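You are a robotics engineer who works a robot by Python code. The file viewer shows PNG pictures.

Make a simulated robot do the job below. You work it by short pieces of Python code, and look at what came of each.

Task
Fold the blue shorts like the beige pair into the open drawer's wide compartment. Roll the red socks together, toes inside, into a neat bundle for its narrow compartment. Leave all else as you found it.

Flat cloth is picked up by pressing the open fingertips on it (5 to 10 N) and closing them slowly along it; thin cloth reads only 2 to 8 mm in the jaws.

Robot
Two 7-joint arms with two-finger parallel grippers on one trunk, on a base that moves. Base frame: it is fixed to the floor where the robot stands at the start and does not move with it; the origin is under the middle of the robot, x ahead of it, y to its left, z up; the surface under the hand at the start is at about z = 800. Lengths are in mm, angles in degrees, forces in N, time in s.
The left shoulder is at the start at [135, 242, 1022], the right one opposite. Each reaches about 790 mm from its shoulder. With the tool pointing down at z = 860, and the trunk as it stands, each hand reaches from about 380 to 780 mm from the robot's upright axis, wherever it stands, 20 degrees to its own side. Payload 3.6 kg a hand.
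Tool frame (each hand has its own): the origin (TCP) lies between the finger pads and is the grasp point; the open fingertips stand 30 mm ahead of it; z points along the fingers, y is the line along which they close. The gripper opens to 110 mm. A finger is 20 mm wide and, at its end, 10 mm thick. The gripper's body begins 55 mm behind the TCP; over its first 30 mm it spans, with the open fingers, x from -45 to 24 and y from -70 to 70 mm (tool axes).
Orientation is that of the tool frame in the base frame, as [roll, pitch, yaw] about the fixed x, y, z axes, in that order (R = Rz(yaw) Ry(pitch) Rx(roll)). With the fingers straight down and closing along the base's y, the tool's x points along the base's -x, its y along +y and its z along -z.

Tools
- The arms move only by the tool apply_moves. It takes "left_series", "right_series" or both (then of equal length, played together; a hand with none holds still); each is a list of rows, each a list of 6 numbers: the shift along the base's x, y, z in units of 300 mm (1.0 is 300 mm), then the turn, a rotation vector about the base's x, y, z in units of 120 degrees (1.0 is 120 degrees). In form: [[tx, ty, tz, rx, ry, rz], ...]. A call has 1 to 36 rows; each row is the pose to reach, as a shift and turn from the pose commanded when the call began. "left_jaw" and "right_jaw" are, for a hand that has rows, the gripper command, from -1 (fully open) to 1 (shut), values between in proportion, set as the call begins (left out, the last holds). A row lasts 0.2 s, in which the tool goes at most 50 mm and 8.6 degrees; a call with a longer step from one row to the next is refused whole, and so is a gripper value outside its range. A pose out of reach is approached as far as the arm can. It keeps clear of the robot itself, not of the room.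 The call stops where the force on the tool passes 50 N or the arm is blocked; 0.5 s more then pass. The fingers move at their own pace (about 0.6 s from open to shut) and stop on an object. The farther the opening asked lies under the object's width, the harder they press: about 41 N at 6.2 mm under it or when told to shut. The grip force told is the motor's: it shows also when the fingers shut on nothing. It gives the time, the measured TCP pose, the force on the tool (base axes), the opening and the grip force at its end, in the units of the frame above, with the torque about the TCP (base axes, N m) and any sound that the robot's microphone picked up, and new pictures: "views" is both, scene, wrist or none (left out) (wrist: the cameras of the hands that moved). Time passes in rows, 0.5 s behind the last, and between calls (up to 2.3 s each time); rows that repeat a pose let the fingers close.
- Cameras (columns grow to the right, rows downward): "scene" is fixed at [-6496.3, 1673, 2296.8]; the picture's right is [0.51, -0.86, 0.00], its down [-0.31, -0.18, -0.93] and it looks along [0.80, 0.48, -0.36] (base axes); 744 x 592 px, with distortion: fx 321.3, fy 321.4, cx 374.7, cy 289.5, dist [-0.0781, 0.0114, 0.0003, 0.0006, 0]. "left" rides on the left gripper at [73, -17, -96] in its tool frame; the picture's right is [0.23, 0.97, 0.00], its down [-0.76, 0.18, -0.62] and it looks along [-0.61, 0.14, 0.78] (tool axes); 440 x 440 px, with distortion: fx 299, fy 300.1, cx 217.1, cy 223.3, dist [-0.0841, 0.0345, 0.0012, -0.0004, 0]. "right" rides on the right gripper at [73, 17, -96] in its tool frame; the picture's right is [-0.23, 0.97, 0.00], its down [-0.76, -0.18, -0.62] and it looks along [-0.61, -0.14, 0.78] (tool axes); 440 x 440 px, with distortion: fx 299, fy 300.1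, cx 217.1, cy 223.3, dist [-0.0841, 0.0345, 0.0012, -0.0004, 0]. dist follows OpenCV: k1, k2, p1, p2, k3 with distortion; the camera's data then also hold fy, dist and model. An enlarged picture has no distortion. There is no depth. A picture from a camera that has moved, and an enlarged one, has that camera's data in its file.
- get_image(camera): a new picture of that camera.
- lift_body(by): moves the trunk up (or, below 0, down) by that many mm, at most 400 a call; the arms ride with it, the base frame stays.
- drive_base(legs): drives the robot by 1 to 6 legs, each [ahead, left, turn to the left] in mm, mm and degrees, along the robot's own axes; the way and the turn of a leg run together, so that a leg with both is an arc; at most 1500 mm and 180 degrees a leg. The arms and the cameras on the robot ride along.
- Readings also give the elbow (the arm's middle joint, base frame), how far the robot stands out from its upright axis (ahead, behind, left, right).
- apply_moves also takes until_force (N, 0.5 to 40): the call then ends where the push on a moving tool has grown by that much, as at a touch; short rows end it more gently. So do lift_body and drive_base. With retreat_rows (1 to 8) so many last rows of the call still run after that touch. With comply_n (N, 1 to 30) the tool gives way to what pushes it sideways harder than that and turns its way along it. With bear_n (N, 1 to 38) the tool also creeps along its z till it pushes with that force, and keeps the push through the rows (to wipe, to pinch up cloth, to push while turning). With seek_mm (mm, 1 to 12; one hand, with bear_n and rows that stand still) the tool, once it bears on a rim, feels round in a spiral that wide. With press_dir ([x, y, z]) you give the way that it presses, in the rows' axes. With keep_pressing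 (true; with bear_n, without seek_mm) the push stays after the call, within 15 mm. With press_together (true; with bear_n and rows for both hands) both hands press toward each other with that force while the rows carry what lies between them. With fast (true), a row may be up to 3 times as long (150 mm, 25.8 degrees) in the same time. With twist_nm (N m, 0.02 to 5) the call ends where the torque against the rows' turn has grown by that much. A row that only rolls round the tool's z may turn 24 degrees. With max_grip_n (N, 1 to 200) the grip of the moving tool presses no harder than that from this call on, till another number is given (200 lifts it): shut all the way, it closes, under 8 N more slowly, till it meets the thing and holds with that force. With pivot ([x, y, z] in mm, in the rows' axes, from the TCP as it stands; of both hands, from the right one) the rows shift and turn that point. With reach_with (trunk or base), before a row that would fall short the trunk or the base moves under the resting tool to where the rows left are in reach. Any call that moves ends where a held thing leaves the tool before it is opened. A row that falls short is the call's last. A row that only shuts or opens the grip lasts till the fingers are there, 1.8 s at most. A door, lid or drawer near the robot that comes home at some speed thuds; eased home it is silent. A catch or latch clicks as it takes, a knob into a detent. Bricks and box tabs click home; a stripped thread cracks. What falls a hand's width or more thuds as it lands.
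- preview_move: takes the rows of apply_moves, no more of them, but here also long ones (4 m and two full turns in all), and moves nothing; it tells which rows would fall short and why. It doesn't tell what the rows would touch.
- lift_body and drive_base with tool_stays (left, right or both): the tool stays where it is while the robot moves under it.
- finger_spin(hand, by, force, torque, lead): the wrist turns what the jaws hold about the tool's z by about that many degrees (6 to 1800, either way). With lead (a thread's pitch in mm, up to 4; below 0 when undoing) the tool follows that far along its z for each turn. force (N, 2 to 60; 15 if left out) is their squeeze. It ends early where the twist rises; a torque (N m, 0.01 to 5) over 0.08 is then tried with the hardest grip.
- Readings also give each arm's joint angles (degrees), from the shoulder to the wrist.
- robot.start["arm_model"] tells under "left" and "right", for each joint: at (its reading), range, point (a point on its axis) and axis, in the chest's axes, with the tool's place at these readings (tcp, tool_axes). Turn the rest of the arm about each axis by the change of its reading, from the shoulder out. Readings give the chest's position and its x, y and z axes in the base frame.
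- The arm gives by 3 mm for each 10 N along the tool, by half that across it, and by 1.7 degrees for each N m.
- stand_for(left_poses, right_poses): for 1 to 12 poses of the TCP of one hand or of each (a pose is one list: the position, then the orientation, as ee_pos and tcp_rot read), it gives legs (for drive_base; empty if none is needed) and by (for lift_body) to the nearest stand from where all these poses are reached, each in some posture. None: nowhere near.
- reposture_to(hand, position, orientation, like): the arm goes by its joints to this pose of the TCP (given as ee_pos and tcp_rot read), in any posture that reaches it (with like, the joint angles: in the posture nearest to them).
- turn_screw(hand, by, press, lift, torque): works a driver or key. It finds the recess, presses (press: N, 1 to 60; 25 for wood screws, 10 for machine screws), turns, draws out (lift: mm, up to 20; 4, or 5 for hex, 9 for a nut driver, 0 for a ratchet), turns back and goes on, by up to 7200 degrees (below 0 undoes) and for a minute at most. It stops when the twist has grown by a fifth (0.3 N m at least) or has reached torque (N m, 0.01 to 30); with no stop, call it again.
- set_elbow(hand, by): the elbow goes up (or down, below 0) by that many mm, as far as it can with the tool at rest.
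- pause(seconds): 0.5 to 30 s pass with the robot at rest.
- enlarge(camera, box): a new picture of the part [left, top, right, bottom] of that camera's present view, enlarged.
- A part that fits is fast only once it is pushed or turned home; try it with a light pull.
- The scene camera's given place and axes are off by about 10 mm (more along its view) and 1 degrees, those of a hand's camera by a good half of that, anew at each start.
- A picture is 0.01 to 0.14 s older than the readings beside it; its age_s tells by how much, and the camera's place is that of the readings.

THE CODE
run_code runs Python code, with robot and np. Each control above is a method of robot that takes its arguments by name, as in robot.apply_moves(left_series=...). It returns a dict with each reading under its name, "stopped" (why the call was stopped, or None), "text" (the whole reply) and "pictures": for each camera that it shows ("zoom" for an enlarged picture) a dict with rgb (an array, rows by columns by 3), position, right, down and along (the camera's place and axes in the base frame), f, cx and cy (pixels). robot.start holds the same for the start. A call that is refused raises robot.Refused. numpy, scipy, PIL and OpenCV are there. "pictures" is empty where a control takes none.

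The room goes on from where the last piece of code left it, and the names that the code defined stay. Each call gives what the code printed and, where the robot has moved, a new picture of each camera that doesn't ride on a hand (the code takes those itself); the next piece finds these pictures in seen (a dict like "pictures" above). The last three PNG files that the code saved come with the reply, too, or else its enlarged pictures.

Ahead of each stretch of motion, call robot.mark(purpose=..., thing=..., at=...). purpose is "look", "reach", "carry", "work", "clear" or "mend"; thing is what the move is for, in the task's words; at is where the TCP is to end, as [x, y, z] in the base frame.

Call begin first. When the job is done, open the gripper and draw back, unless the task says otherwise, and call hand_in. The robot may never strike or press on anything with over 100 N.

Request:
begin()

```text
The code runs in /workdir/runs/start0.
clock: 0.0
left_ee_pos: [351.3, 447.4, 1015.4]
left_tcp_rot: [-179.5, 0.0, 180.0]
left_force: [0.0, 0.0, 0.0]
left_wrist_torque: [0.0, 0.0, 0.0]
left_grip_width: 109.9
left_finger_force: 0.0
left_joint angles: [44.1, 138.6, -21.2, 120.1, 162.7, -95.1, 34.3]
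left_elbow: [63.0, 455.9, 1239.0]
right_ee_pos: [349.9, 2.8, 953.7]
right_tcp_rot: [179.8, -0.1, -180.0]
right_force: [0.0, 0.0, 0.0]
right_wrist_torque: [0.0, 0.0, 0.0]
right_grip_width: 109.9
right_finger_force: 0.0
right_joint angles: [130.4, 12.0, -83.1, 121.1, -100.3, 107.1, -104.1]
right_elbow: [424.1, -278.1, 1140.1]
trunk travel left (down, up): [-142.0, 621.0]
robot x, y, heading: [-2.2, -0.6, 0.1]
stands out: [500.0, 270.0, 530.0, 340.0]
chest position: [117.0, 0.3, 1028.0]
chest axes: [[0.9461, -0.0001, -0.3239], [0.0, 1.0, -0.0002], [0.3239, 0.0002, 0.9461]]
at 0 s; pictures: scene
```

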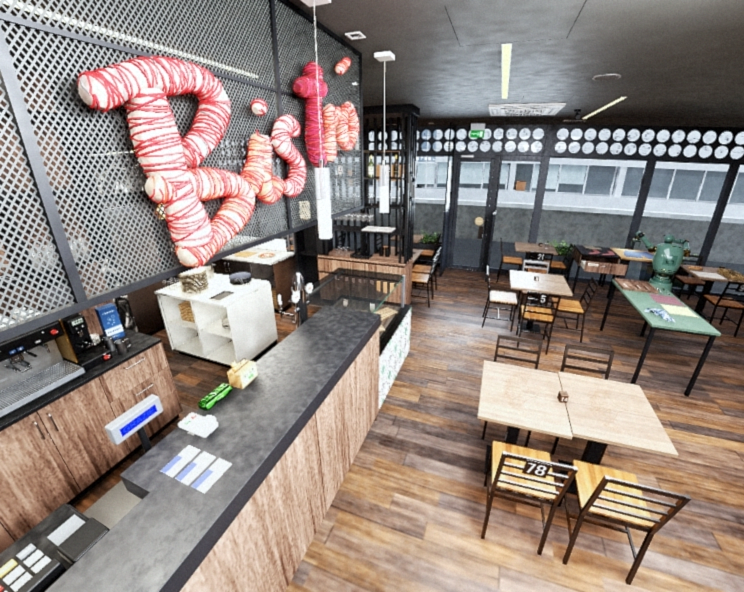

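```python
from PIL import Image
print(robot.start.keys())
for k,v in robot.start.items():
    if k not in('pictures',): print(k, v)
r=robot.enlarge(camera='scene', box=[570,220,744,360])
Image.fromarray(r['pictures']['zoom']['rgb']).save('z.png')
l=robot.get_image(camera='left'); rr=robot.get_image(camera='right')
print(l['pictures'].keys())
Image.fromarray(l['pictures']['left']['rgb']).resize((880,880),Image.LANCZOS).save('l.png')
Image.fromarray(rr['pictures']['right']['rgb']).resize((880,880),Image.LANCZOS).save('r.png')
print({k:v for k,v in l['pictures']['left'].items() if k!='rgb'})
print({k:v for k,v in r['pictures']['zoom'].items() if k!='rgb'}, r['pictures']['zoom']['rgb'].shape)
```

```text
dict_keys(['stopped', 'text', 'clock', 'left_ee_pos', 'left_tcp_rot', 'left_force', 'left_wrist_torque', 'left_grip_width', 'left_finger_force', 'left_joint angles', 'left_elbow', 'right_ee_pos', 'right_tcp_rot', 'right_force', 'right_wrist_torque', 'right_grip_width', 'right_finger_force', 'right_joint angles', 'right_elbow', 'trunk travel left (down, up)', 'robot x, y, heading', 'stands out', 'chest position', 'chest axes', 'pictures', 'arm_model'])
stopped None
text clock: 0.0
left_ee_pos: [351.3, 447.4, 1015.4]
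left_tcp_rot: [-179.5, 0.0, 180.0]
left_force: [0.0, 0.0, 0.0]
left_wrist_torque: [0.0, 0.0, 0.0]
left_grip_width: 109.9
left_finger_force: 0.0
left_joint angles: [44.1, 138.6, -21.2, 120.1, 162.7, -95.1, 34.3]
left_elbow: [63.0, 455.9, 1239.0]
right_ee_pos: [349.9, 2.8, 953.7]
right_tcp_rot: [179.8, -0.1, -180.0]
right_force: [0.0, 0.0, 0.0]
right_wrist_torque: [0.0, 0.0, 0.0]
right_grip_width: 109.9
right_finger_force: 0.0
right_joint angles: [130.4, 12.0, -83.1, 121.1, -100.3, 107.1, -104.1]
right_elbow: [424.1, -278.1, 1140.1]
trunk travel left (down, up): [-142.0, 621.0]
robot x, y, heading: [-2.2, -0.6, 0.1]
stands out: [500.0, 270.0, 530.0, 340.0]
chest position: [117.0, 0.3, 1028.0]
chest axes: [[0.9461, -0.0001, -0.3239], [0.0, 1.0, -0.0002], [0.3239, 0.0002, 0.9461]]
clock 0.0
left_ee_pos [351.3, 447.4, 1015.4]
left_tcp_rot [-179.5, 0.0, 180.0]
left_force [0.0, 0.0, 0.0]
left_wrist_torque [0.0, 0.0, 0.0]
left_grip_width 109.9
left_finger_force 0.0
left_joint angles [44.1, 138.6, -21.2, 120.1, 162.7, -95.1, 34.3]
left_elbow [63.0, 455.9, 1239.0]
right_ee_pos [349.9, 2.8, 953.7]
right_tcp_rot [179.8, -0.1, -180.0]
right_force [0.0, 0.0, 0.0]
right_wrist_torque [0.0, 0.0, 0.0]
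right_grip_width 109.9
right_finger_force 0.0
right_joint angles [130.4, 12.0, -83.1, 121.1, -100.3, 107.1, -104.1]
right_elbow [424.1, -278.1, 1140.1]
trunk travel left (down, up) [-142.0, 621.0]
robot x, y, heading [-2.2, -0.6, 0.1]
stands out [500.0, 270.0, 530.0, 340.0]
chest position [117.0, 0.3, 1028.0]
chest axes [[0.9461, -0.0001, -0.3239], [0.0, 1.0, -0.0002], [0.3239, 0.0002, 0.9461]]
arm_model {'left': {'at': [44.1, 138.57, -21.17, 120.09, 162.7, -95.1, 34.26], 'range': [[-66.0, 170.0], [-23.0, 147.0], [-147.0, 147.0], [2.0, 144.0], [-164.0, 164.0], [-164.0, 164.0], [-172.0, 172.0]], 'point': [[19.3, 173.5, 0.2], [19.3, 241.5, 0.2], [-29.5, 303.4, 50.5], [-119.2, 455.8, 182.0], [-29.4, 467.5, 215.8], [163.5, 448.5, 244.0], [181.3, 448.0, 191.9]], 'axis': [[0.0001, -1.0, -0.0002], [0.7177, -0.0001, 0.6964], [0.5222, -0.6616, -0.5382], [0.1704, 0.6993, -0.6942], [-0.9848, 0.0973, -0.1437], [-0.625, -0.7118, 0.3205], [-0.3236, 0.0075, 0.9462]], 'slides': [False, False, False, False, False, False, False], 'tcp': [224.9, 447.0, 64.2], 'tool_axes': [[-0.9462, 0.0003, -0.3236], [0.0027, 1.0, -0.0071], [0.3236, -0.0075, -0.9462]]}, 'right': {'at': [130.41, 11.97, -83.11, 121.05, -100.27, 107.15, -104.07], 'range': [[-66.0, 170.0], [-23.0, 147.0], [-147.0, 147.0], [2.0, 144.0], [-164.0, 164.0], [-164.0, 164.0], [-172.0, 172.0]], 'point': [[19.4, -173.9, 0.1], [19.4, -241.9, 0.1], [89.0, -261.3, 59.5], [253.9, -278.3, 204.6], [244.6, -182.3, 211.5], [182.6, 1.6, 185.1], [200.3, 1.8, 133.1]], 'axis': [[0.0001, -1.0, -0.0002], [0.6487, 0.0002, -0.761], [0.7445, -0.2075, 0.6346], [-0.6629, -0.1175, 0.7394], [-0.3165, 0.939, -0.1345], [-0.6341, 0.2124, -0.7435], [0.3225, 0.0041, -0.9466]], 'slides': [False, False, False, False, False, False, False], 'tcp': [243.8, 2.3, 5.3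], 'tool_axes': [[-0.9466, -0.0001, -0.3225], [-0.0015, 1.0, 0.0038], [0.3225, 0.0041, -0.9466]]}}
dict_keys(['left'])
{'position': array([ 278.9,  431.3, 1111.6]), 'right': array([-0.2262,  0.9741, -0.0083]), 'down': array([0.7622, 0.1823, 0.6212]), 'along': array([ 0.6066,  0.1342, -0.7836]), 'f': 299.0, 'cx': 217.1, 'cy': 223.3, 'fy': 300.1, 'dist': array([-0.0841,  0.0345,  0.0012, -0.0004,  0.    ]), 'model': 'radial', 'age_s': 0.048}
{'position': array([-6496.3,  1673. ,  2296.8]), 'right': array([ 0.5136, -0.858 ,  0.    ]), 'down': array([-0.3084, -0.1846, -0.9332]), 'along': array([ 0.8007,  0.4793, -0.3594]), 'f': 1149.0, 'cx': -718.3, 'cy': 293.7, 'age_s': 0.03} (590, 744, 3)
at 0 s; pictures: z.png, l.png, r.png
```

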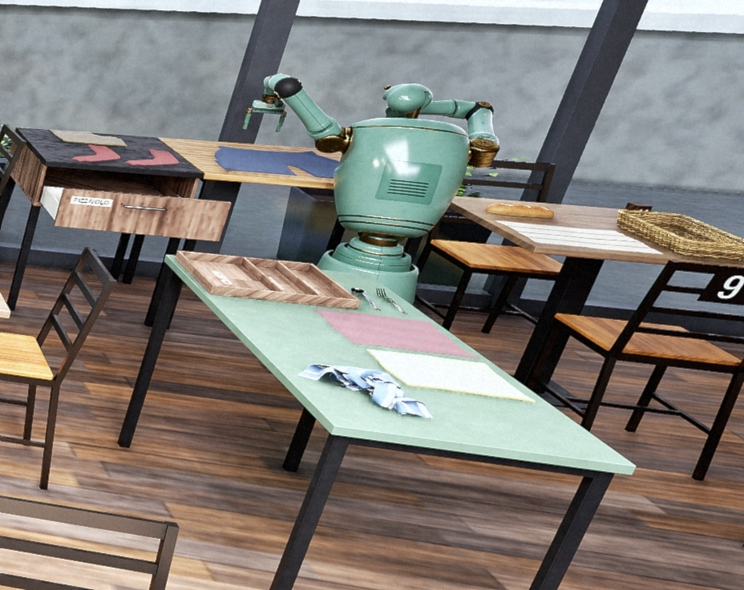

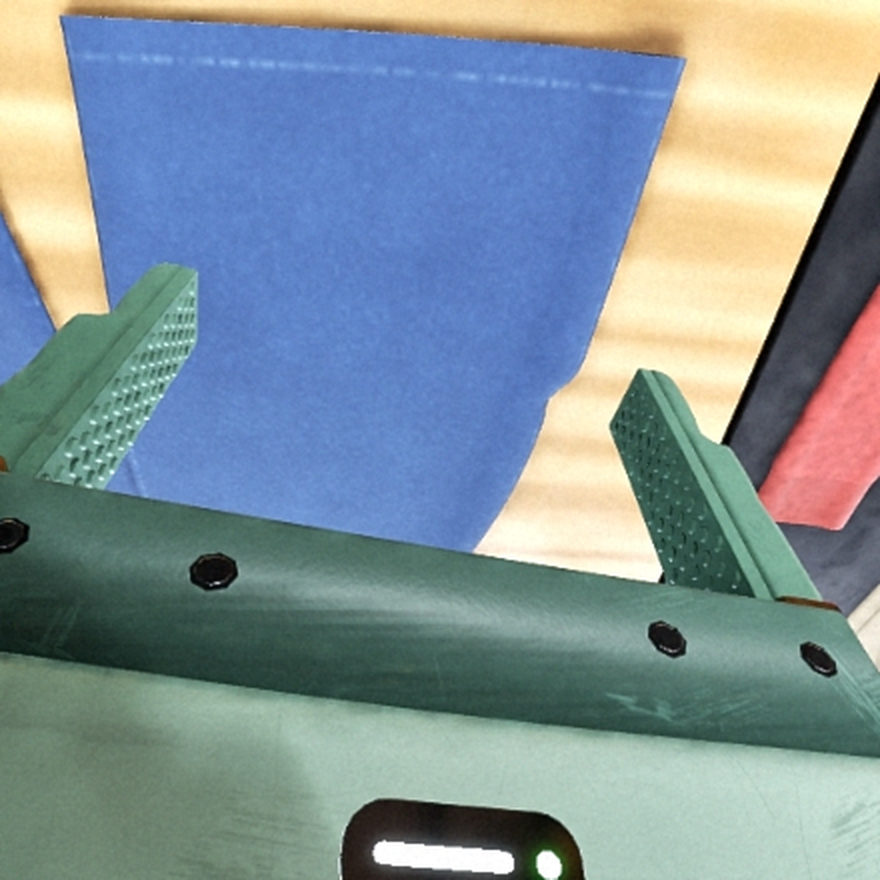

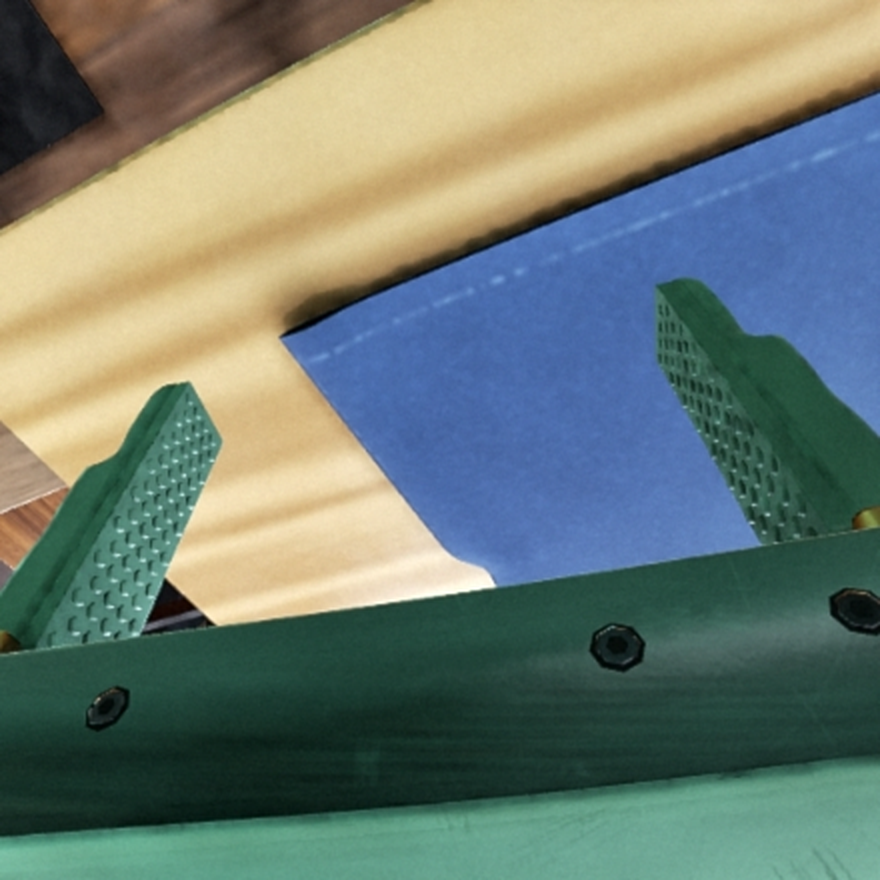

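```python
Z={}
for name,box in dict(a=[572,232,636,284],b=[600,228,664,280]).items():
    r=robot.enlarge(camera='scene', box=box)
    Z[name]=r['pictures']['zoom']
    im=Image.fromarray(Z[name]['rgb']); print(im.size,{k:v for k,v in Z[name].items() if k!='rgb'})
    im.resize((im.width*2,im.height*2),Image.LANCZOS).save(name+'.png')
```

```text
(744, 590) {'position': array([-6496.3,  1673. ,  2296.8]), 'right': array([ 0.5136, -0.858 ,  0.    ]), 'down': array([-0.3084, -0.1846, -0.9332]), 'along': array([ 0.8007,  0.4793, -0.3594]), 'f': 3290.5, 'cx': -2079.2, 'cy': 635.3, 'age_s': 0.03}
(744, 590) {'position': array([-6496.3,  1673. ,  2296.8]), 'right': array([ 0.5136, -0.858 ,  0.    ]), 'down': array([-0.3084, -0.1846, -0.9332]), 'along': array([ 0.8007,  0.4793, -0.3594]), 'f': 3190.3, 'cx': -2322.8, 'cy': 670.7, 'age_s': 0.03}
at 0 s; pictures: a.png, b.png
```

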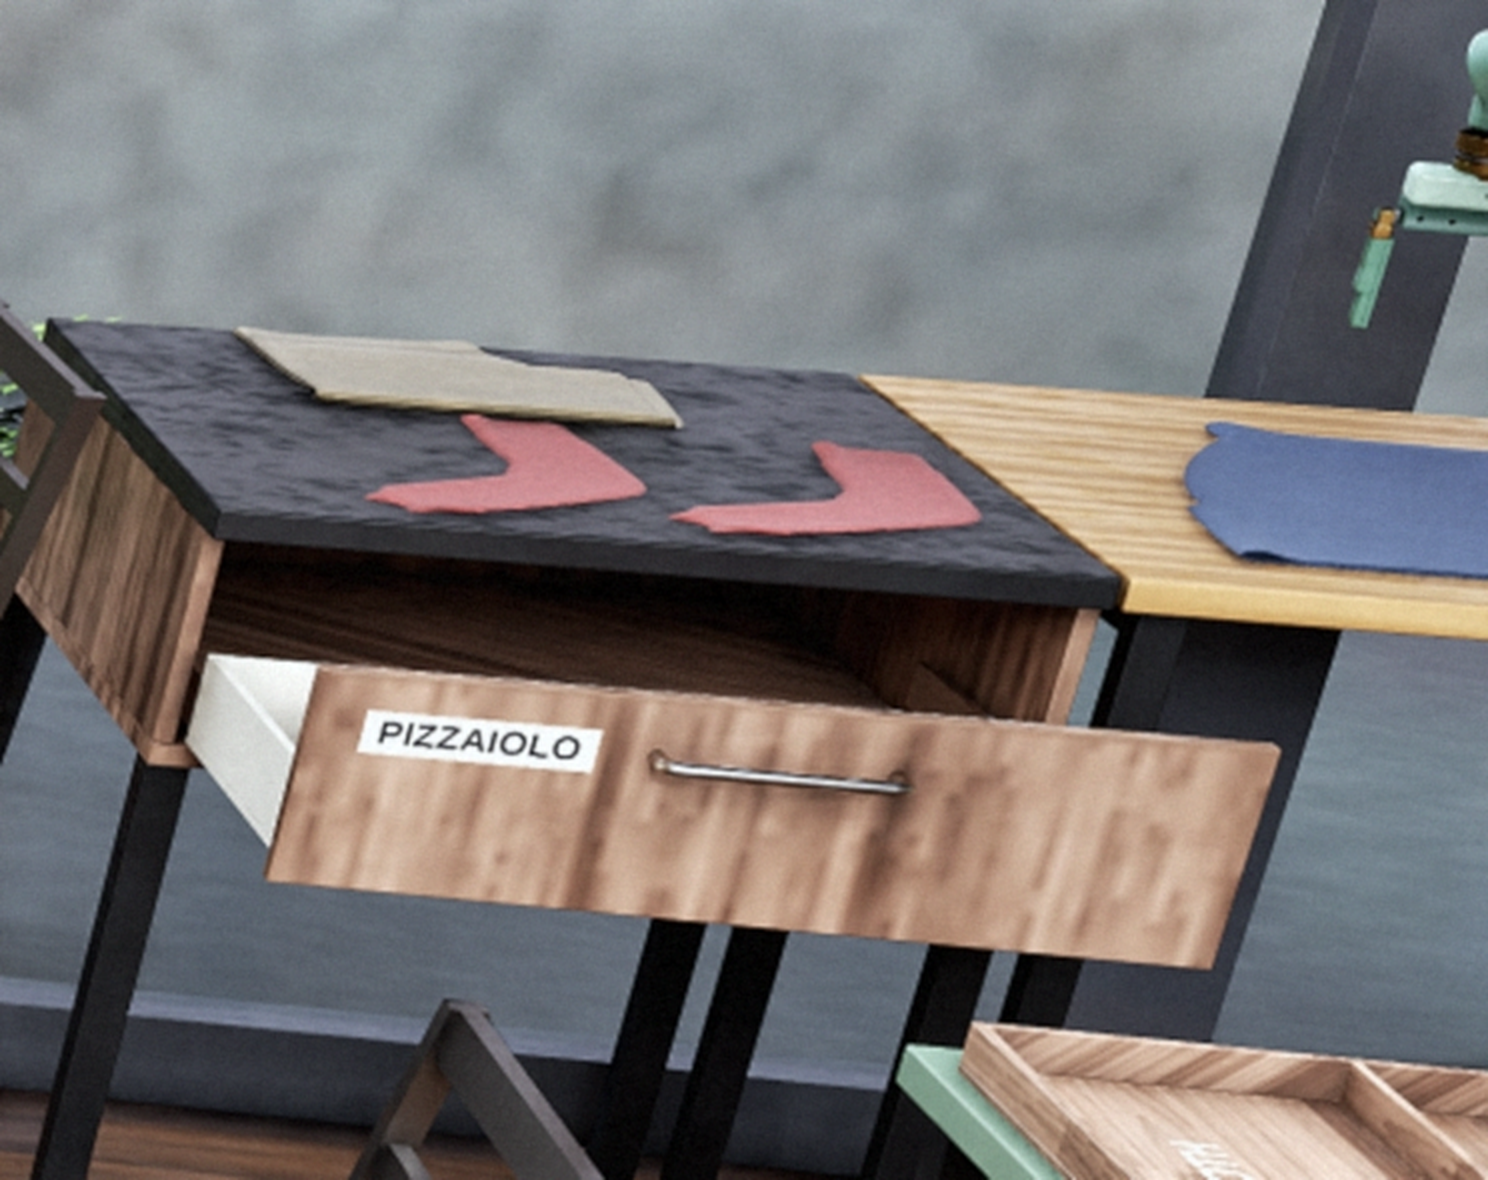

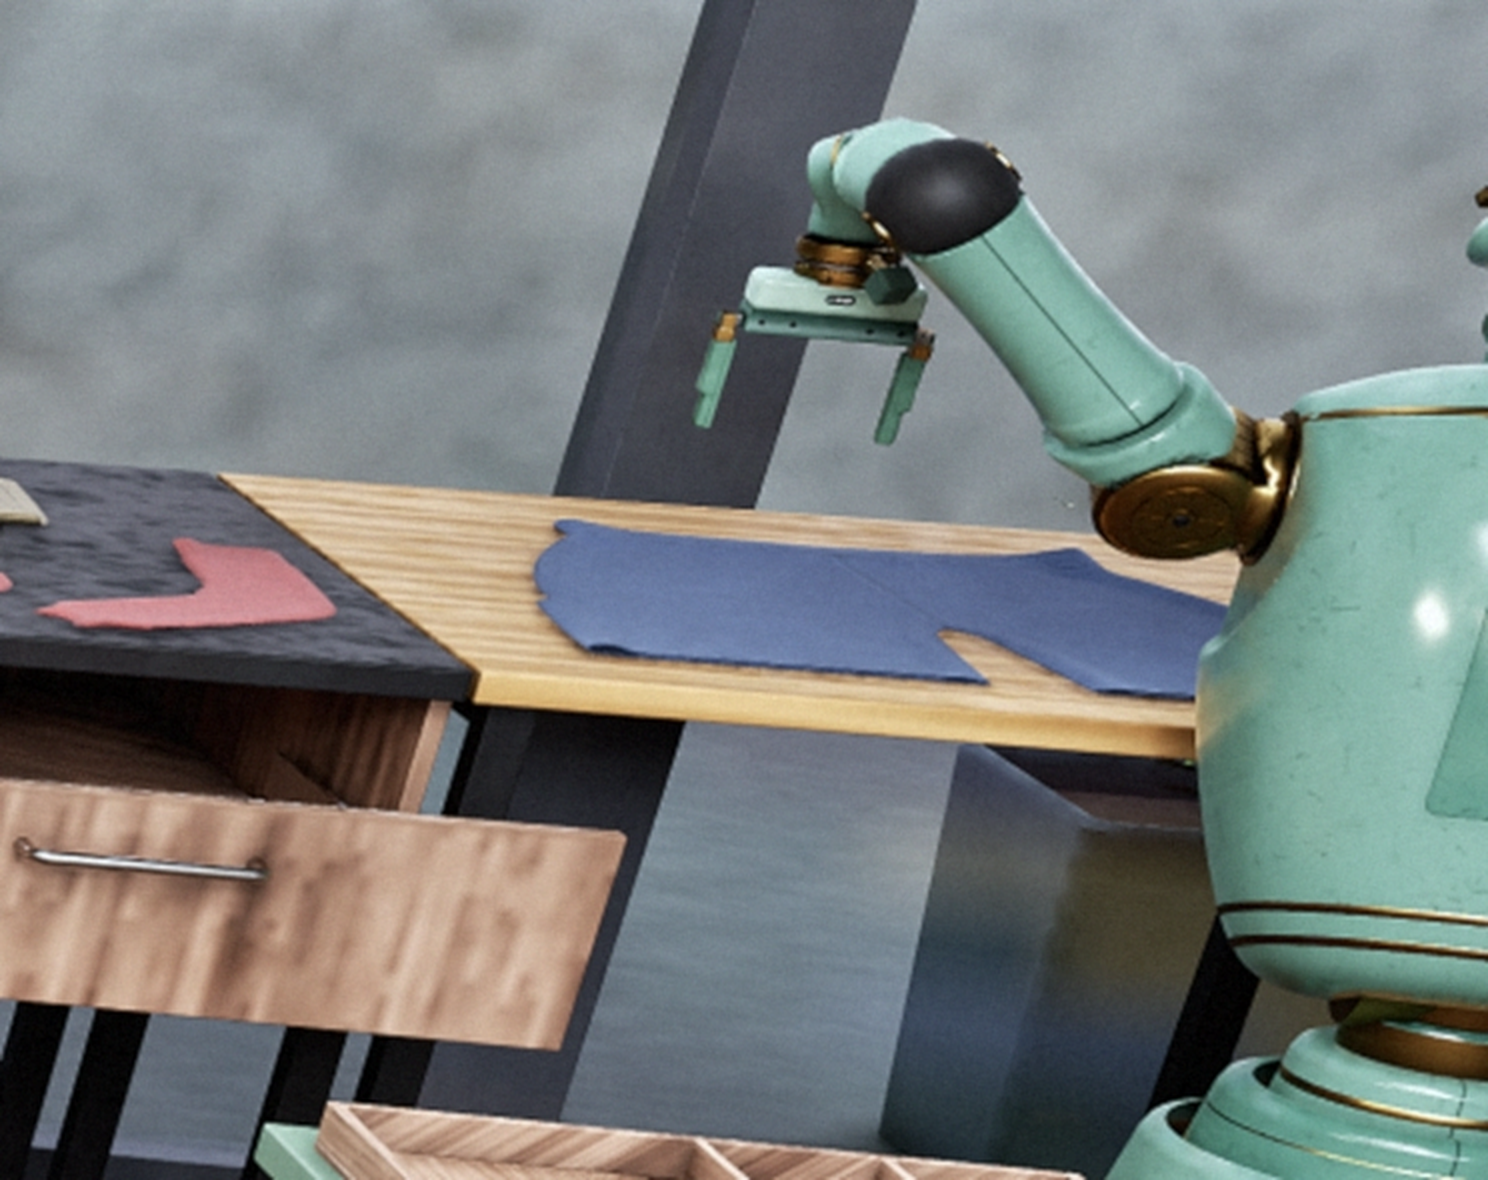

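```python
import cv2
from PIL import ImageDraw
from scipy.spatial.transform import Rotation as Rot
def Kd(c):
    K=np.array([[c['f'],0,c['cx']],[0,c.get('fy',c['f']),c['cy']],[0,0,1.]])
    d=np.array(c['dist'],float) if 'dist' in c and c['dist'] is not None else np.zeros(5)
    return K,d
def Rc(c):
    M=np.array([c['right'],c['down'],c['along']],float)
    u,s,vt=np.linalg.svd(M); return u@vt
def ray(c,uv):
    K,d=Kd(c); p=cv2.undistortPoints(np.array(uv,float).reshape(-1,1,2),K,d).reshape(-1,2)
    v=np.c_[p,np.ones(len(p))]@Rc(c); return v/np.linalg.norm(v,axis=1,keepdims=True)
def bp(c,uv,z=800):
    v=ray(c,uv); o=np.array(c['position'],float)
    return o+v*((z-o[2])/v[:,2])[:,None]
def proj(c,P):
    P=np.array(P,float).reshape(-1,3); q=(P-np.array(c['position']))@Rc(c).T
    K,d=Kd(c); x=q[:,0]/q[:,2]; y=q[:,1]/q[:,2]; r2=x*x+y*y
    rad=1+d[0]*r2+d[1]*r2*r2+d[4]*r2**3
    xd=x*rad+2*d[2]*x*y+d[3]*(r2+2*x*x); yd=y*rad+d[2]*(r2+2*y*y)+2*d[3]*x*y
    uv=np.c_[K[0,0]*xd+K[0,2],K[1,1]*yd+K[1,2]]
    uv[(q[:,2]<=1)|(r2>3)]=-1e4
    return uv
def top(c,xr,yr,z=800,s=1.0):
    xs=np.arange(xr[1],xr[0],-1/s); ys=np.arange(yr[1],yr[0],-1/s)
    X,Y=np.meshgrid(xs,ys,indexing='ij')
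    uv=proj(c,np.c_[X.ravel(),Y.ravel(),np.full(X.size,z)]).astype(np.float32)
    return cv2.remap(c['rgb'],uv[:,0].reshape(X.shape),uv[:,1].reshape(X.shape),cv2.INTER_CUBIC)
def grid(img,xr,yr,s=1.0,step=50):
    im=Image.fromarray(img).convert('RGB'); d=ImageDraw.Draw(im,'RGBA')
    for x in range(int(np.ceil(xr[0]/step))*step,int(xr[1])+1,step):
        v=(xr[1]-x)*s; d.line([(0,v),(im.width,v)],fill=(255,255,255,70)); d.text((2,v-11),str(x),fill=(255,255,0,255))
    for y in range(int(np.ceil(yr[0]/step))*step,int(yr[1])+1,step):
        u=(yr[1]-y)*s; d.line([(u,0),(u,im.height)],fill=(255,255,255,70)); d.text((u+2,2),str(y),fill=(255,255,0,255))
    return im
L0=l['pictures']['left']; R0=rr['pictures']['right']
xr=(200,950); yr=(-300,900)
grid(top(L0,xr,yr),xr,yr).save('tl.png'); grid(top(R0,xr,yr),xr,yr).save('tr.png')
# scene: where do the left fingertips project?
print(proj(Z['b'],[[351.3,447.4+60,985],[351.3,447.4-60,985]])*2)
print(bp(L0,np.array([[62,15],[685,58]])/2)); print(bp(R0,np.array([[282,337]])/2))
```

```text
[[696.14607949 546.29315012]
 [876.77161825 564.20348991]]
[[322.87568989 271.07534369 800.        ]
 [276.76994969 544.20196984 800.        ]]
[[390.4148471  -79.21386144 800.        ]]
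at 0 s; pictures: tl.png, tr.png
```

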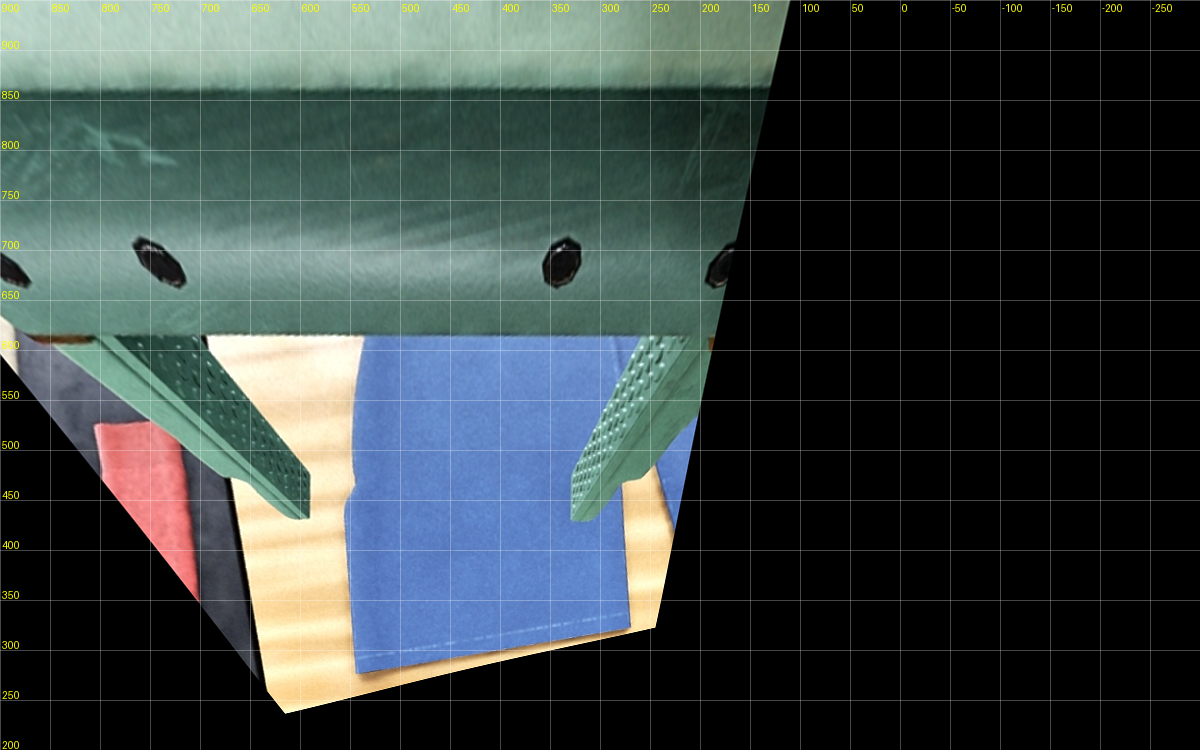

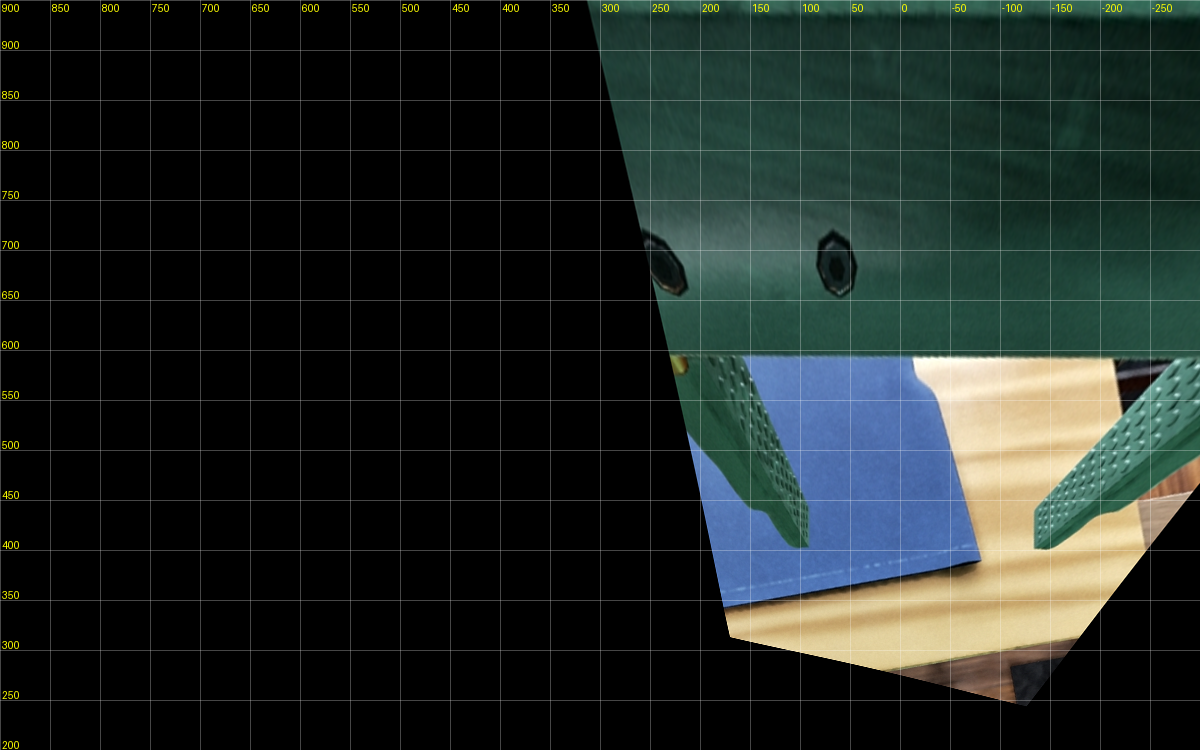

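```python
from scipy.optimize import least_squares
P=np.array([[351.3,447.4+60,985],[351.3,447.4-60,985],[322.9,271.1,802],[276.8,544.2,802]])
U=np.array([[703,428],[884,444],[985,683],[590,648]])/2
def corr(c,w):
    c2=dict(c); R=Rot.from_rotvec(w).as_matrix(); M=Rc(c)@R.T
    c2['right'],c2['down'],c2['along']=M; return c2
def res(w): return np.r_[(proj(corr(Z['b'],w),P)-U).ravel(), w*60]
s=least_squares(res,np.zeros(3)); W=s.x; print(np.degrees(W),s.fun)
r=robot.enlarge(camera='scene', box=[572,228,668,304]); Z['c']=r['pictures']['zoom']
xr=(-100,1100); yr=(-300,1500)
A=top(corr(Z['a'],W),xr,yr,s=.7); B=top(corr(Z['b'],W),xr,yr,s=.7)
M=np.where((B.sum(2)>0)[...,None],B,A)
grid(M,xr,yr,.7,100).save('ts.png')
a=corr(Z['a'],W)
for n,uv in dict(cab_nl=(217,513),cab_nr=(1118,576),cab_fl=(52,319),cab_fr=(860,377),beige=[(238,329),(315,397),(682,427),(645,382),(475,345)]).items():
    print(n,bp(a,np.array(uv)/2).round())
for z in (780,760,740,720,700): print(z,bp(a,np.array([(320,668),(1278,745),(210,657)])/2,z).round())
```

```text
[-1.31864222  1.04422381  0.10081834] [-0.51715397 -1.69312778 -1.01596877  0.27003675  1.9627443   1.36341389
 -0.522923    0.05078966 -1.38087891  1.09350862  0.10557672]
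cab_nl [[ -35. 1266.  800.]]
cab_nr [[155. 637. 800.]]
cab_fl [[ 655. 1390.  800.]]
cab_fr [[820. 761. 800.]]
beige [[ 709. 1242.  800.]
 [ 459. 1186.  800.]
 [ 519.  912.  800.]
 [ 688.  930.  800.]
 [ 762. 1056.  800.]]
780 [[-428. 1196.  780.]
 [-258.  574.  780.]
 [-442. 1270.  780.]]
760 [[-348. 1190.  760.]
 [-176.  559.  760.]
 [-362. 1265.  760.]]
740 [[-268. 1184.  740.]
 [ -93.  545.  740.]
 [-282. 1260.  740.]]
720 [[-188. 1178.  720.]
 [ -11.  530.  720.]
 [-202. 1255.  720.]]
700 [[-108. 1171.  700.]
 [  71.  516.  700.]
 [-123. 1249.  700.]]
at 0 s; pictures: ts.png
```

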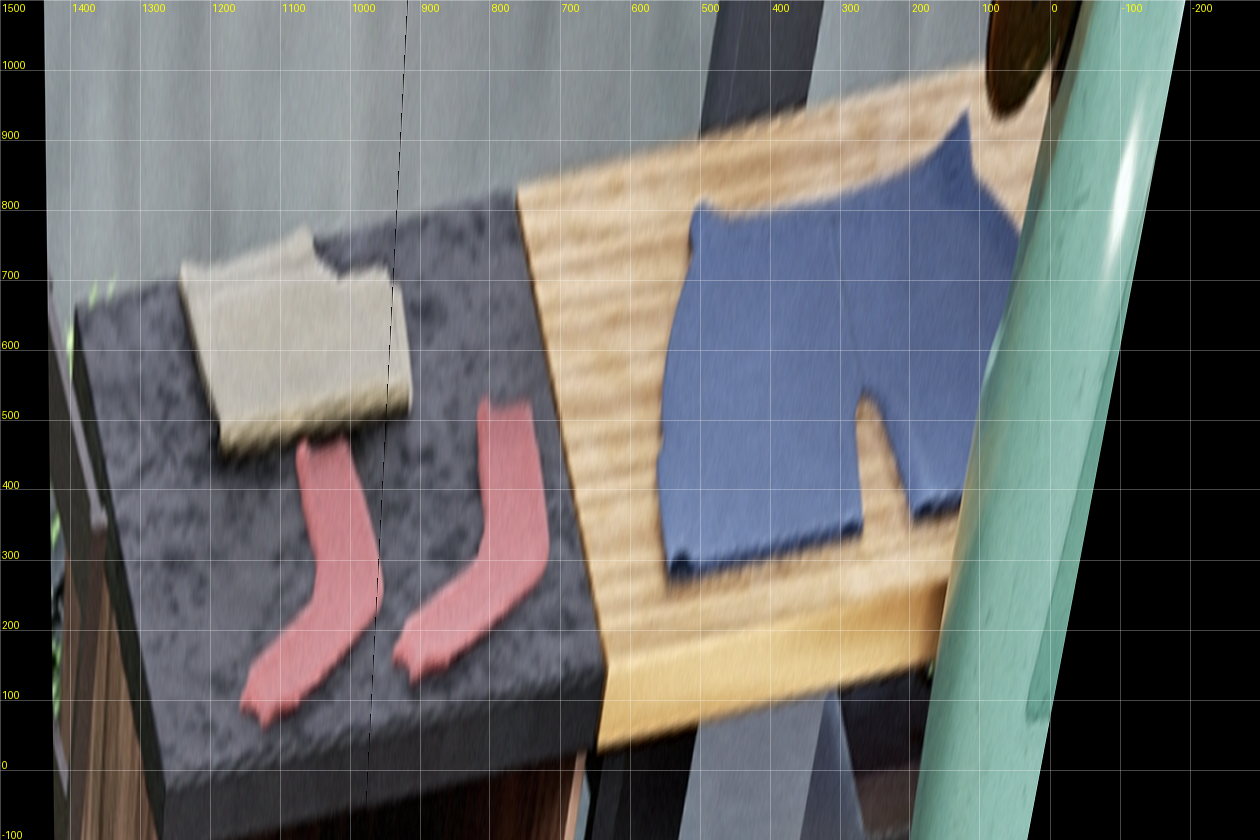

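```python
S=dict(robot.start)
def upd(r):
    for k,v in r.items():
        if k not in('pictures','text'): S[k]=v
    return r
def pose(h): return np.array(S[h+'_ee_pos'],float), Rot.from_euler('xyz',S[h+'_tcp_rot'],degrees=True)
RD=Rot.from_euler('xyz',[180,0,180],degrees=True)
def ori(yaw=0,tilt=0,side=0):
    # yaw about z; tilt>0: fingers point forward (away from camera side); side>0: fingers lean to the hand's left
    return Rot.from_euler('z',yaw,degrees=True)*Rot.from_euler('y',-tilt,degrees=True)*Rot.from_euler('x',side,degrees=True)*RD
def eul(R): return R.as_euler('xyz',degrees=True).round(2).tolist()
from scipy.interpolate import PchipInterpolator, CubicSpline
def dense(h,wps,start=None):
    p0,R0=start if start is not None else pose(h)
    Ps=[p0]+[np.array(w[0],float) for w in wps]; Rs=[R0]+[w[1] for w in wps]
    return Ps,Rs
def sample(Ps,Rs,ts,t):
    Ps=np.array(Ps)
    p=PchipInterpolator(ts,Ps,axis=0)(t) if len(ts)>2 else np.array([np.interp(t,ts,Ps[:,i]) for i in range(3)]).T
    from scipy.spatial.transform import Slerp
    return p,Slerp(ts,Rot.concatenate(Rs))(np.clip(t,ts[0],ts[-1]))
def plan(L=None,R=None,v=40,w=7,ease=True,nmin=1):
    H={h:dense(h,x) for h,x in (('left',L),('right',R)) if x is not None}
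    n=len(list(H.values())[0][0]); 
    dt=[max(max(np.linalg.norm(Ps[i+1]-Ps[i])/v,np.degrees((Rs[i+1]*Rs[i].inv()).magnitude())/w,1e-2) for Ps,Rs in H.values()) for i in range(n-1)]
    ts=np.r_[0,np.cumsum(dt)]; N=max(nmin,int(np.ceil(ts[-1])))
    while True:
        s=np.arange(1,N+1)/N
        if ease: s=0.6*s+0.4*(3*s*s-2*s**3)
        out={};ok=True
        for h,(Ps,Rs) in H.items():
            p,Rr=sample(Ps,Rs,ts,np.minimum(s*ts[-1],ts[-1]))
            pp=np.vstack([Ps[0],p]); RR=Rot.concatenate([Rs[0],Rr])
            if np.linalg.norm(np.diff(pp,axis=0),axis=1).max()>49 or np.degrees((RR[1:]*RR[:-1].inv()).magnitude()).max()>8.4: ok=False
            out[h+'_series']=np.c_[(p-Ps[0])/300,np.degrees((Rr*Rs[0].inv()).as_rotvec())/120].round(5).tolist()
        if ok: return out
        N+=1
def jaw(wd): return float(np.clip(1-2*wd/110,-1,1))
def show(r=None):
    for k in ('clock','stopped','robot x, y, heading','chest position'): print(k,S.get(k),end='; ')
    print()
    for h in('left','right'):
        print(h,S[h+'_ee_pos'],S[h+'_tcp_rot'],'F',S[h+'_force'],'w',S[h+'_grip_width'],'gf',S[h+'_finger_force'],'q',S[h+'_joint angles'],'elb',S[h+'_elbow'])
    if r is not None:
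        for ln in r['text'].split('\n'):
            if not any(ln.startswith(k) for k in ('left_','right_','clock','chest','robot x','trunk tr','stands out')): print('  >',ln)
def go(L=None,R=None,v=40,w=7,ease=True,nmin=1,lw=None,rw=None,quiet=False,**kw):
    a=plan(L,R,v,w,ease,nmin)
    if lw is not None: a['left_jaw']=jaw(lw)
    if rw is not None: a['right_jaw']=jaw(rw)
    r=upd(robot.apply_moves(**a,**kw))
    if not quiet: show(r)
    return r
def prev(L=None,R=None,**k):
    a=plan(L,R,**k); r=robot.preview_move(**a); print(len(list(a.values())[0]),'rows:',r['text']); return r
def campose(h,p,R):
    c=dict(L0 if h=='left' else R0); sg=1 if h=='left' else -1
    p0=np.array(robot.start[h+'_ee_pos']); Ra=Rot.from_euler('xyz',robot.start[h+'_tcp_rot'],degrees=True)
    D=R*Ra.inv(); c['position']=np.array(p)+D.apply(c['position']-p0)
    for k in('right','down','along'): c[k]=D.apply(c[k])
    return c
c=campose('left',(290,650,1220),ori(52,20))
print(proj(c,[(709,1242,800),(459,1186,800),(519,912,800),(762,1056,800),(100,1150,800),(160,920,800),(300,720,800)]).round())
c=campose('left',(120,640,1180),ori(105,8))
print(proj(c,[(-230,1190,720),(-120,560,720),(160,620,720),(50,1250,720)]).round())
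c=campose('right',(430,150,1170),ori(18,5))
print(proj(c,[(277,544,800),(390,-79,800),(790,500,800),(870,110,800)]).round())
prev(L=[((290,650,1220),ori(52,20))],R=[((430,150,1170),ori(18,5))]);
prev(L=[((290,650,1220),ori(52,20)),((120,640,1180),ori(105,8))]);
```

```text
[[190. 228.]
 [258. 202.]
 [189. 136.]
 [140. 198.]
 [407. 162.]
 [373.  81.]
 [256.  -7.]]
[[239. 262.]
 [379.  39.]
 [209. -26.]
 [144. 243.]]
[[ 609. -120.]
 [  27.  -19.]
 [ 355.  233.]
 [ 180.  250.]]
8 rows: left hand would fall short: row 3, 4, 5, 6 (row 3: joint 5 at its end (1 is at the shoulder); short by 11.0 mm and 2.0 degrees; another posture of the arm reaches the last pose; with reach_with the robot looks for a place from which the rows are in reach)
right hand would fall short: row 8 (row 8: joint 7 at its end (1 is at the shoulder); short by 11.0 mm and 1.0 degrees; another posture of the arm reaches the last pose; with reach_with the robot looks for a place from which the rows are in reach)
16 rows: left hand would fall short: row 2, 3, 4, 5, 6, 7, 9, 10, 11, 12, 13, 14, 15, 16 (row 2: joint 5 at its end (1 is at the shoulder); short by 33.0 mm and 4.0 degrees; another posture of the arm reaches the last pose; with reach_with the robot looks for a place from which the rows are in reach)
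at 0 s; pictures: scene
```

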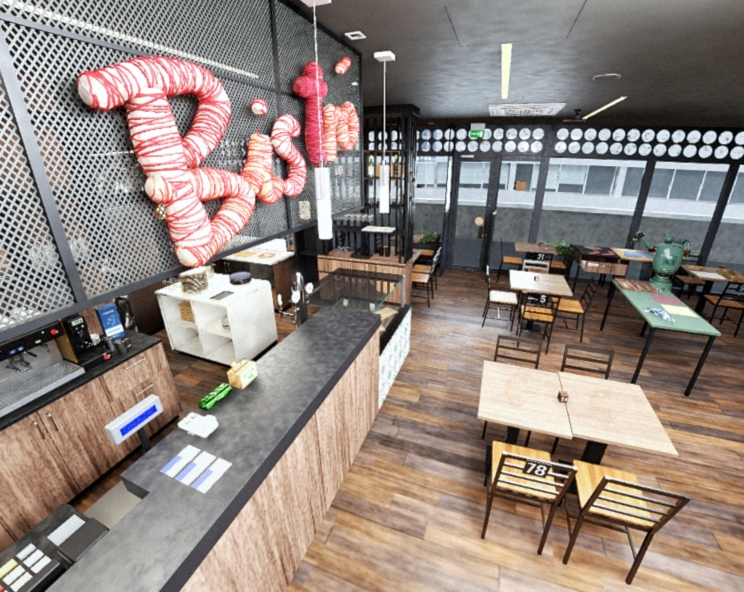

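```python
AM=robot.start['arm_model']
def chest():
    return np.array(S['chest position'],float), np.array(S['chest axes'],float).T
def rod(a,t):
    K=np.array([[0,-a[2],a[1]],[a[2],0,-a[0]],[-a[1],a[0],0]]); return np.eye(3)+np.sin(t)*K+(1-np.cos(t))*K@K
AMn={}
for h in AM:
    m=AM[h]; ax=np.array(m['axis']); ax/=np.linalg.norm(ax,axis=1,keepdims=True)
    T=np.array(m['tool_axes']).T; u,_,vt=np.linalg.svd(T)
    AMn[h]=dict(at=np.array(m['at']),ax=ax,pt=np.array(m['point']),tcp=np.array(m['tcp']),T=u@vt,rg=np.array(m['range']))
def fk(h,q,ch=None,full=False):
    m=AMn[h]; cp,cR=ch if ch is not None else chest()
    R=cR.copy(); t=cp.copy(); pts=[];axs=[]
    for i in range(7):
        pts.append(R@m['pt'][i]+t); axs.append(R@m['ax'][i])
        Ri=rod(m['ax'][i],np.radians(q[i]-m['at'][i])); ti=m['pt'][i]-Ri@m['pt'][i]
        t=R@ti+t; R=R@Ri
    p=R@m['tcp']+t; Rt=R@m['T']
    return (p,Rt,np.array(pts),np.array(axs)) if full else (p,Rt)
def ik(h,p,R,q0,ch=None,it=60,margin=2):
    m=AMn[h]; q=np.array(q0,float); Rm=R.as_matrix(); lo=m['rg'][:,0]+margin; hi=m['rg'][:,1]-margin
    for k in range(it):
        pp,Rt,pts,axs=fk(h,q,ch,True)
        e=np.r_[np.array(p)-pp,200*Rot.from_matrix(Rm@Rt.T).as_rotvec()]
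        if np.linalg.norm(e)<0.3: break
        J=np.vstack([np.cross(axs,pp-pts).T,200*axs.T])
        for rep in range(3):
            dq=np.degrees(J.T@np.linalg.solve(J@J.T+200*np.eye(6),e))
            bad=((q<=lo+1e-6)&(dq<0))|((q>=hi-1e-6)&(dq>0))
            if not bad.any(): break
            J[:,bad]=0
        dq*=min(1,20/max(1e-9,abs(dq).max())); q=np.clip(q+dq,lo,hi)
    return q,np.linalg.norm(e)
for h in('left','right'):
    p,R,pts,axs=fk(h,S[h+'_joint angles'],full=True); print(p.round(),pts.round())
    p,R,pts,axs=fk(h,np.zeros(7),ch=(np.zeros(3),np.eye(3)),full=True); print('zero',p.round(),R.round(2),pts.round(),axs.round(2))
rng=np.random.default_rng(0)
def sols(h,p,R,n=40,ch=None):
    m=AMn[h]; out=[]
    for i in range(n):
        q,e=ik(h,p,R,rng.uniform(m['rg'][:,0],m['rg'][:,1]),ch)
        if e<1:
            mg=np.minimum(q-m['rg'][:,0],m['rg'][:,1]-q).min(); out.append((mg,q,fk(h,q,ch,True)[2][3]))
    out.sort(key=lambda x:-x[0]); return out
for h,p,R in (('left',(550,250,830),ori(0,0)),('right',(550,-250,830),ori(0,0)),('left',(290,650,1220),ori(52,20))):
    print(h,p)
    for mg,q,e in sols(h,p,R)[:12]: print(round(mg),q.round(),e.round())
```

```text
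[ 350.  447. 1016.] [[ 135.  174. 1022.]
 [ 135.  242. 1022.]
 [ 105.  304. 1085.]
 [  63.  456. 1239.]
 [ 159.  468. 1242.]
 [ 351.  449. 1206.]
 [ 351.  448. 1151.]]
zero [  20.  242. -790.] [[-1.  0.  0.]
 [ 0.  1.  0.]
 [-0.  0. -1.]] [[  19.  174.    0.]
 [  19.  241.    0.]
 [  19.  241.  -93.]
 [  49.  242. -312.]
 [  20.  242. -404.]
 [  20.  242. -600.]
 [  20.  242. -655.]] [[ 0.   -1.   -0.  ]
 [ 1.    0.    0.  ]
 [-0.   -0.    1.  ]
 [-0.   -1.   -0.  ]
 [-0.   -0.    1.  ]
 [-0.   -0.87  0.5 ]
 [-0.   -0.    1.  ]]
[349.   3. 954.] [[ 135. -174. 1022.]
 [ 135. -242. 1022.]
 [ 220. -261. 1055.]
 [ 423. -278. 1139.]
 [ 417. -182. 1149.]
 [ 350.    2. 1144.]
 [ 350.    2. 1089.]]
zero [  20. -242. -790.] [[-1. -0.  0.]
 [-0.  1.  0.]
 [-0.  0. -1.]] [[  19. -174.    0.]
 [  19. -242.    0.]
 [  20. -242.  -93.]
 [  49. -242. -312.]
 [  20. -242. -404.]
 [  20. -242. -600.]
 [  20. -242. -655.]] [[ 0.   -1.   -0.  ]
 [-1.   -0.   -0.  ]
 [ 0.    0.   -1.  ]
 [ 0.   -1.   -0.  ]
 [ 0.    0.   -1.  ]
 [ 0.   -0.87 -0.5 ]
 [ 0.    0.   -1.  ]]
left (550, 250, 830)
19 [ 137.   44. -128.  104.  -97.   81. -152.] [ 357.  441. 1119.]
16 [  79.   43.  -50.  104.  132. -148.  110.] [356. 439. 918.]
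7 [ 144.   38. -140.  104.  133.  -71.   67.] [ 357.  421. 1152.]
6 [ 101.   50.  -80.  104. -133.  117. -166.] [356. 463. 997.]
4 [-35. 143.  38. 104. 134. -69.  66.] [ 357.  416. 1158.]
2 [  74.   40.  -42.  104.  140. -162.  120.] [356. 426. 896.]
2 [  95.   49.  -72.  104. -140.  124. -170.] [356. 460. 976.]
2 [ -33.  145.   35.  104.  -80.   66. -153.] [ 357.  407. 1168.]
2 [ -64.  130.   80.  104.  125. -102.   85.] [ 356.  463. 1045.]
2 [-33. 145.  34. 104. 136. -66.  63.] [ 357.  407. 1168.]
right (550, -250, 830)
39 [ 117.   50. -101.  104.  125. -101.   85.] [ 356. -463. 1047.]
38 [  97.   50.  -74.  104.  126. -121.   95.] [ 355. -461.  982.]
32 [ 128.   48. -115.  104.  127.  -91.   79.] [ 356. -455. 1084.]
26 [ 131.   46. -121.  104.  127.  -87.   77.] [ 356. -450. 1098.]
14 [ 140.   42. -133.  104.  -94.   77. -152.] [ 357. -435. 1131.]
14 [  78.   43.  -48.  104.  134. -150.  111.] [ 356. -436.  914.]
11 [ 142.   41. -136.  104.  131.  -75.   70.] [ 357. -429. 1140.]
10 [ -42.  137.   50.  104.  -96.   80. -152.] [ 357. -439. 1123.]
10 [ 143.   40. -137.  104.  -89.   73. -152.] [ 357. -426. 1144.]
9 [ 107.   51.  -87.  104. -127.  111. -163.] [ 356. -464. 1014.]
6 [ 145.   38. -141.  104.  -85.   70. -152.] [ 357. -418. 1155.]
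5 [  75.   40.  -44.  104.  138. -159.  118.] [ 356. -428.  900.]
left (290, 650, 1220)
17 [ 152.   22.   46.   67.  -45. -147.    5.] [ 327.  377. 1230.]
17 [ 153.   21.   48.   67.  -49. -144.    3.] [ 326.  374. 1233.]
10 [ 150.   24.   43.   67.  -35. -154.   10.] [ 330.  385. 1221.]
9 [161.  15.  61.  67.  16. 127.  85.] [ 304.  349. 1263.]
7 [ 163.   14.   63.   67.  -79. -124.   -5.] [ 298.  344. 1269.]
2 [ 43. 145. -25.  67. -90. 117. 155.] [  59.  431. 1260.]
2 [148.  25.  40.  67.  11. 162.  52.] [ 333.  393. 1213.]
2 [148.  25.  40.  67.  11. 162.  52.] [ 333.  393. 1213.]
2 [168.  12.  71.  67.  11. 117.  96.] [ 280.  335. 1284.]
2 [148.  25.  40.  67.  11. 162.  52.] [ 333.  393. 1213.]
2 [148.  25.  40.  67.  11. 162.  52.] [ 333.  393. 1213.]
at 0 s; pictures: none, as the robot has not moved
```

```python
QA=np.array([117,50,-101,104,125,-101,85.])
def margin(h,q): m=AMn[h]; return np.minimum(q-m['rg'][:,0],m['rg'][:,1]-q).min()
def bestik(h,p,R,q0=QA,ch=None,n=6):
    best=None
    for k in range(n):
        q,e=ik(h,p,R,np.array(q0)+(rng.normal(0,15,7) if k else 0),ch)
        if e<1:
            mg=margin(h,q)
            if best is None or mg>best[0]: best=(mg,q)
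    return best
MK={}
m=np.zeros((440,440),np.uint8); cv2.fillPoly(m,[np.array([(3,3),(436,3),(436,295),(405,295),(365,215),(325,180),(300,210),(328,288),(55,243),(103,170),(100,128),(75,128),(3,188)])],1); MK['left']=m; MK['right']=m[:,::-1].copy()
def vis(h,c,P):
    uv=proj(c,P); ok=(uv>=0).all(1)&(uv<440).all(1); o=np.zeros(len(uv),bool); ii=uv[ok].astype(int); o[ok]=MK[h][ii[:,1],ii[:,0]]>0; return o
T1=np.array([(709,1242,810),(459,1186,810),(519,912,810),(762,1056,810),(700,930,810),(100,1150,800),(160,920,800),(300,720,800),(520,760,800),(250,960,800)])
T2=np.array([(-230,1190,720),(-120,570,720),(160,620,720),(50,1250,720),(0,900,620),(-180,900,720),(0,650,620),(-100,1200,620)])
out=[]
for i in range(6000):
    p=rng.uniform([0,500,1050],[450,850,1400]); y,t,sd=rng.uniform([-10,-10,-10],[110,45,55])
    c=campose('left',p,ori(y,t,sd)); a=vis('left',c,T1).sum(); b=vis('left',c,T2).sum()
    if a>=10 or b>=8 or a+b>=15:
        q,e=ik('left',p,ori(y,t,sd),QA)
        if e<1: out.append((a,b,round(margin('left',q)),p.round(),np.round([y,t,sd]),q.round(),c['position'].round()))
for o in sorted(out,key=lambda o:-(o[0]+o[1])*10-o[2])[:25]: print(*o)
print()
for o in sorted([o for o in out if o[1]>=8],key=lambda o:-o[2])[:10]: print(*o)
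```

```text
10 2 4 [ 100.  652. 1215.] [ 2.  6. 27.] [  79.  142.  -22.   84.  160. -155.   23.] [  22.  590. 1284.]
10 2 2 [ 134.  603. 1190.] [32. 28. 18.] [  89.  141.  -21.  101.  162. -151.   69.] [  70.  509. 1233.]
10 2 2 [ 208.  650. 1052.] [38. 26. 21.] [ 118.  124.  -53.  117.  144. -162.   92.] [ 159.  547. 1095.]
4 8 2 [ 265.  546. 1059.] [85. 18. 18.] [  54.  136.  -26.  116.  162. -135.  137.] [ 303.  447. 1118.]
10 2 2 [ 279.  529. 1216.] [40. 26. 20.] [  56.  143.   -5.  103.  162. -136.   87.] [ 232.  426. 1260.]
10 1 5 [ 139.  740. 1282.] [ 0.  1. 29.] [  41.  129.   18.   35.  133. -159.   -2.] [  65.  679. 1356.]
10 1 5 [ 175.  604. 1118.] [46. 35.  3.] [ 113.  130.  -34.  114.  159. -156.   93.] [ 112.  507. 1154.]
10 1 3 [  40.  755. 1205.] [-0. 17. 19.] [  65.  128.    0.   32.  144. -161.   -6.] [ -54.  708. 1266.]
10 1 2 [ 220.  540. 1062.] [32. 36. 21.] [ 119.  127.  -43.  140.  160. -162.  110.] [ 154.  441. 1087.]
10 1 2 [ 134.  591. 1145.] [16. 22. 20.] [  97.  142.  -29.  109.  162. -147.   53.] [  52.  517. 1197.]
10 1 2 [ 148.  732. 1242.] [ 6.  8. 21.] [  53.  128.    1.   46.  152. -162.   18.] [  70.  672. 1314.]
10 1 2 [ 115.  761. 1061.] [42. 24. -6.] [ 114.  119.  -39.   66.  147. -162.   55.] [  41.  685. 1121.]
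10 1 2 [ 170.  648. 1301.] [-1. -6. 41.] [  58.  138.   -2.   76.  153. -162.   23.] [ 103.  573. 1369.]
10 1 2 [ 258.  508. 1094.] [43. 43. 19.] [  93.  122.  -22.  141.  162. -161.  135.] [ 210.  397. 1108.]
10 1 2 [ 338.  587. 1197.] [59. 21. -0.] [  47.  127.    3.   84.  162. -142.  103.] [ 300.  490. 1261.]
10 1 2 [ 246.  654. 1068.] [48. 25.  7.] [ 112.  117.  -47.  106.  152. -162.  101.] [ 197.  557. 1123.]
10 0 4 [ 128.  578. 1141.] [ 1. 11. 36.] [ 101.  142.  -27.  120.  160. -155.   46.] [  45.  507. 1194.]
10 0 3 [ 223.  623. 1125.] [41. 30.  4.] [ 104.  121.  -31.  106.  161. -160.   95.] [ 156.  533. 1170.]
10 0 2 [  86.  703. 1097.] [20. 30. 10.] [ 117.  130.  -37.   86.  155. -162.   46.] [  -4.  634. 1140.]
10 0 2 [  72.  730. 1119.] [ 5. 27. 19.] [ 111.  127.  -29.   76.  149. -162.   25.] [ -27.  674. 1161.]
10 0 2 [  80.  673. 1138.] [-2. 17. 19.] [  99.  137.  -32.   85.  162. -157.   22.] [ -15.  629. 1198.]
10 0 2 [ 107.  685. 1103.] [11. 28. 21.] [ 121.  130.  -38.   97.  152. -162.   44.] [  15.  616. 1142.]
10 0 2 [ 116.  640. 1072.] [34. 32.  2.] [ 125.  135.  -43.  106.  162. -161.   71.] [  35.  560. 1115.]
10 0 2 [  88.  705. 1052.] [25. 40. 13.] [ 143.  130.  -46.   99.  142. -162.   48.] [   2.  623. 1075.]
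10 0 2 [ 264.  515. 1097.] [ 5.  0. 37.] [  67.  131.  -15.  129.  162. -149.   76.] [ 197.  438. 1164.]

4 8 2 [ 265.  546. 1059.] [85. 18. 18.] [  54.  136.  -26.  116.  162. -135.  137.] [ 303.  447. 1118.]
at 0 s; pictures: none, as the robot has not moved
```

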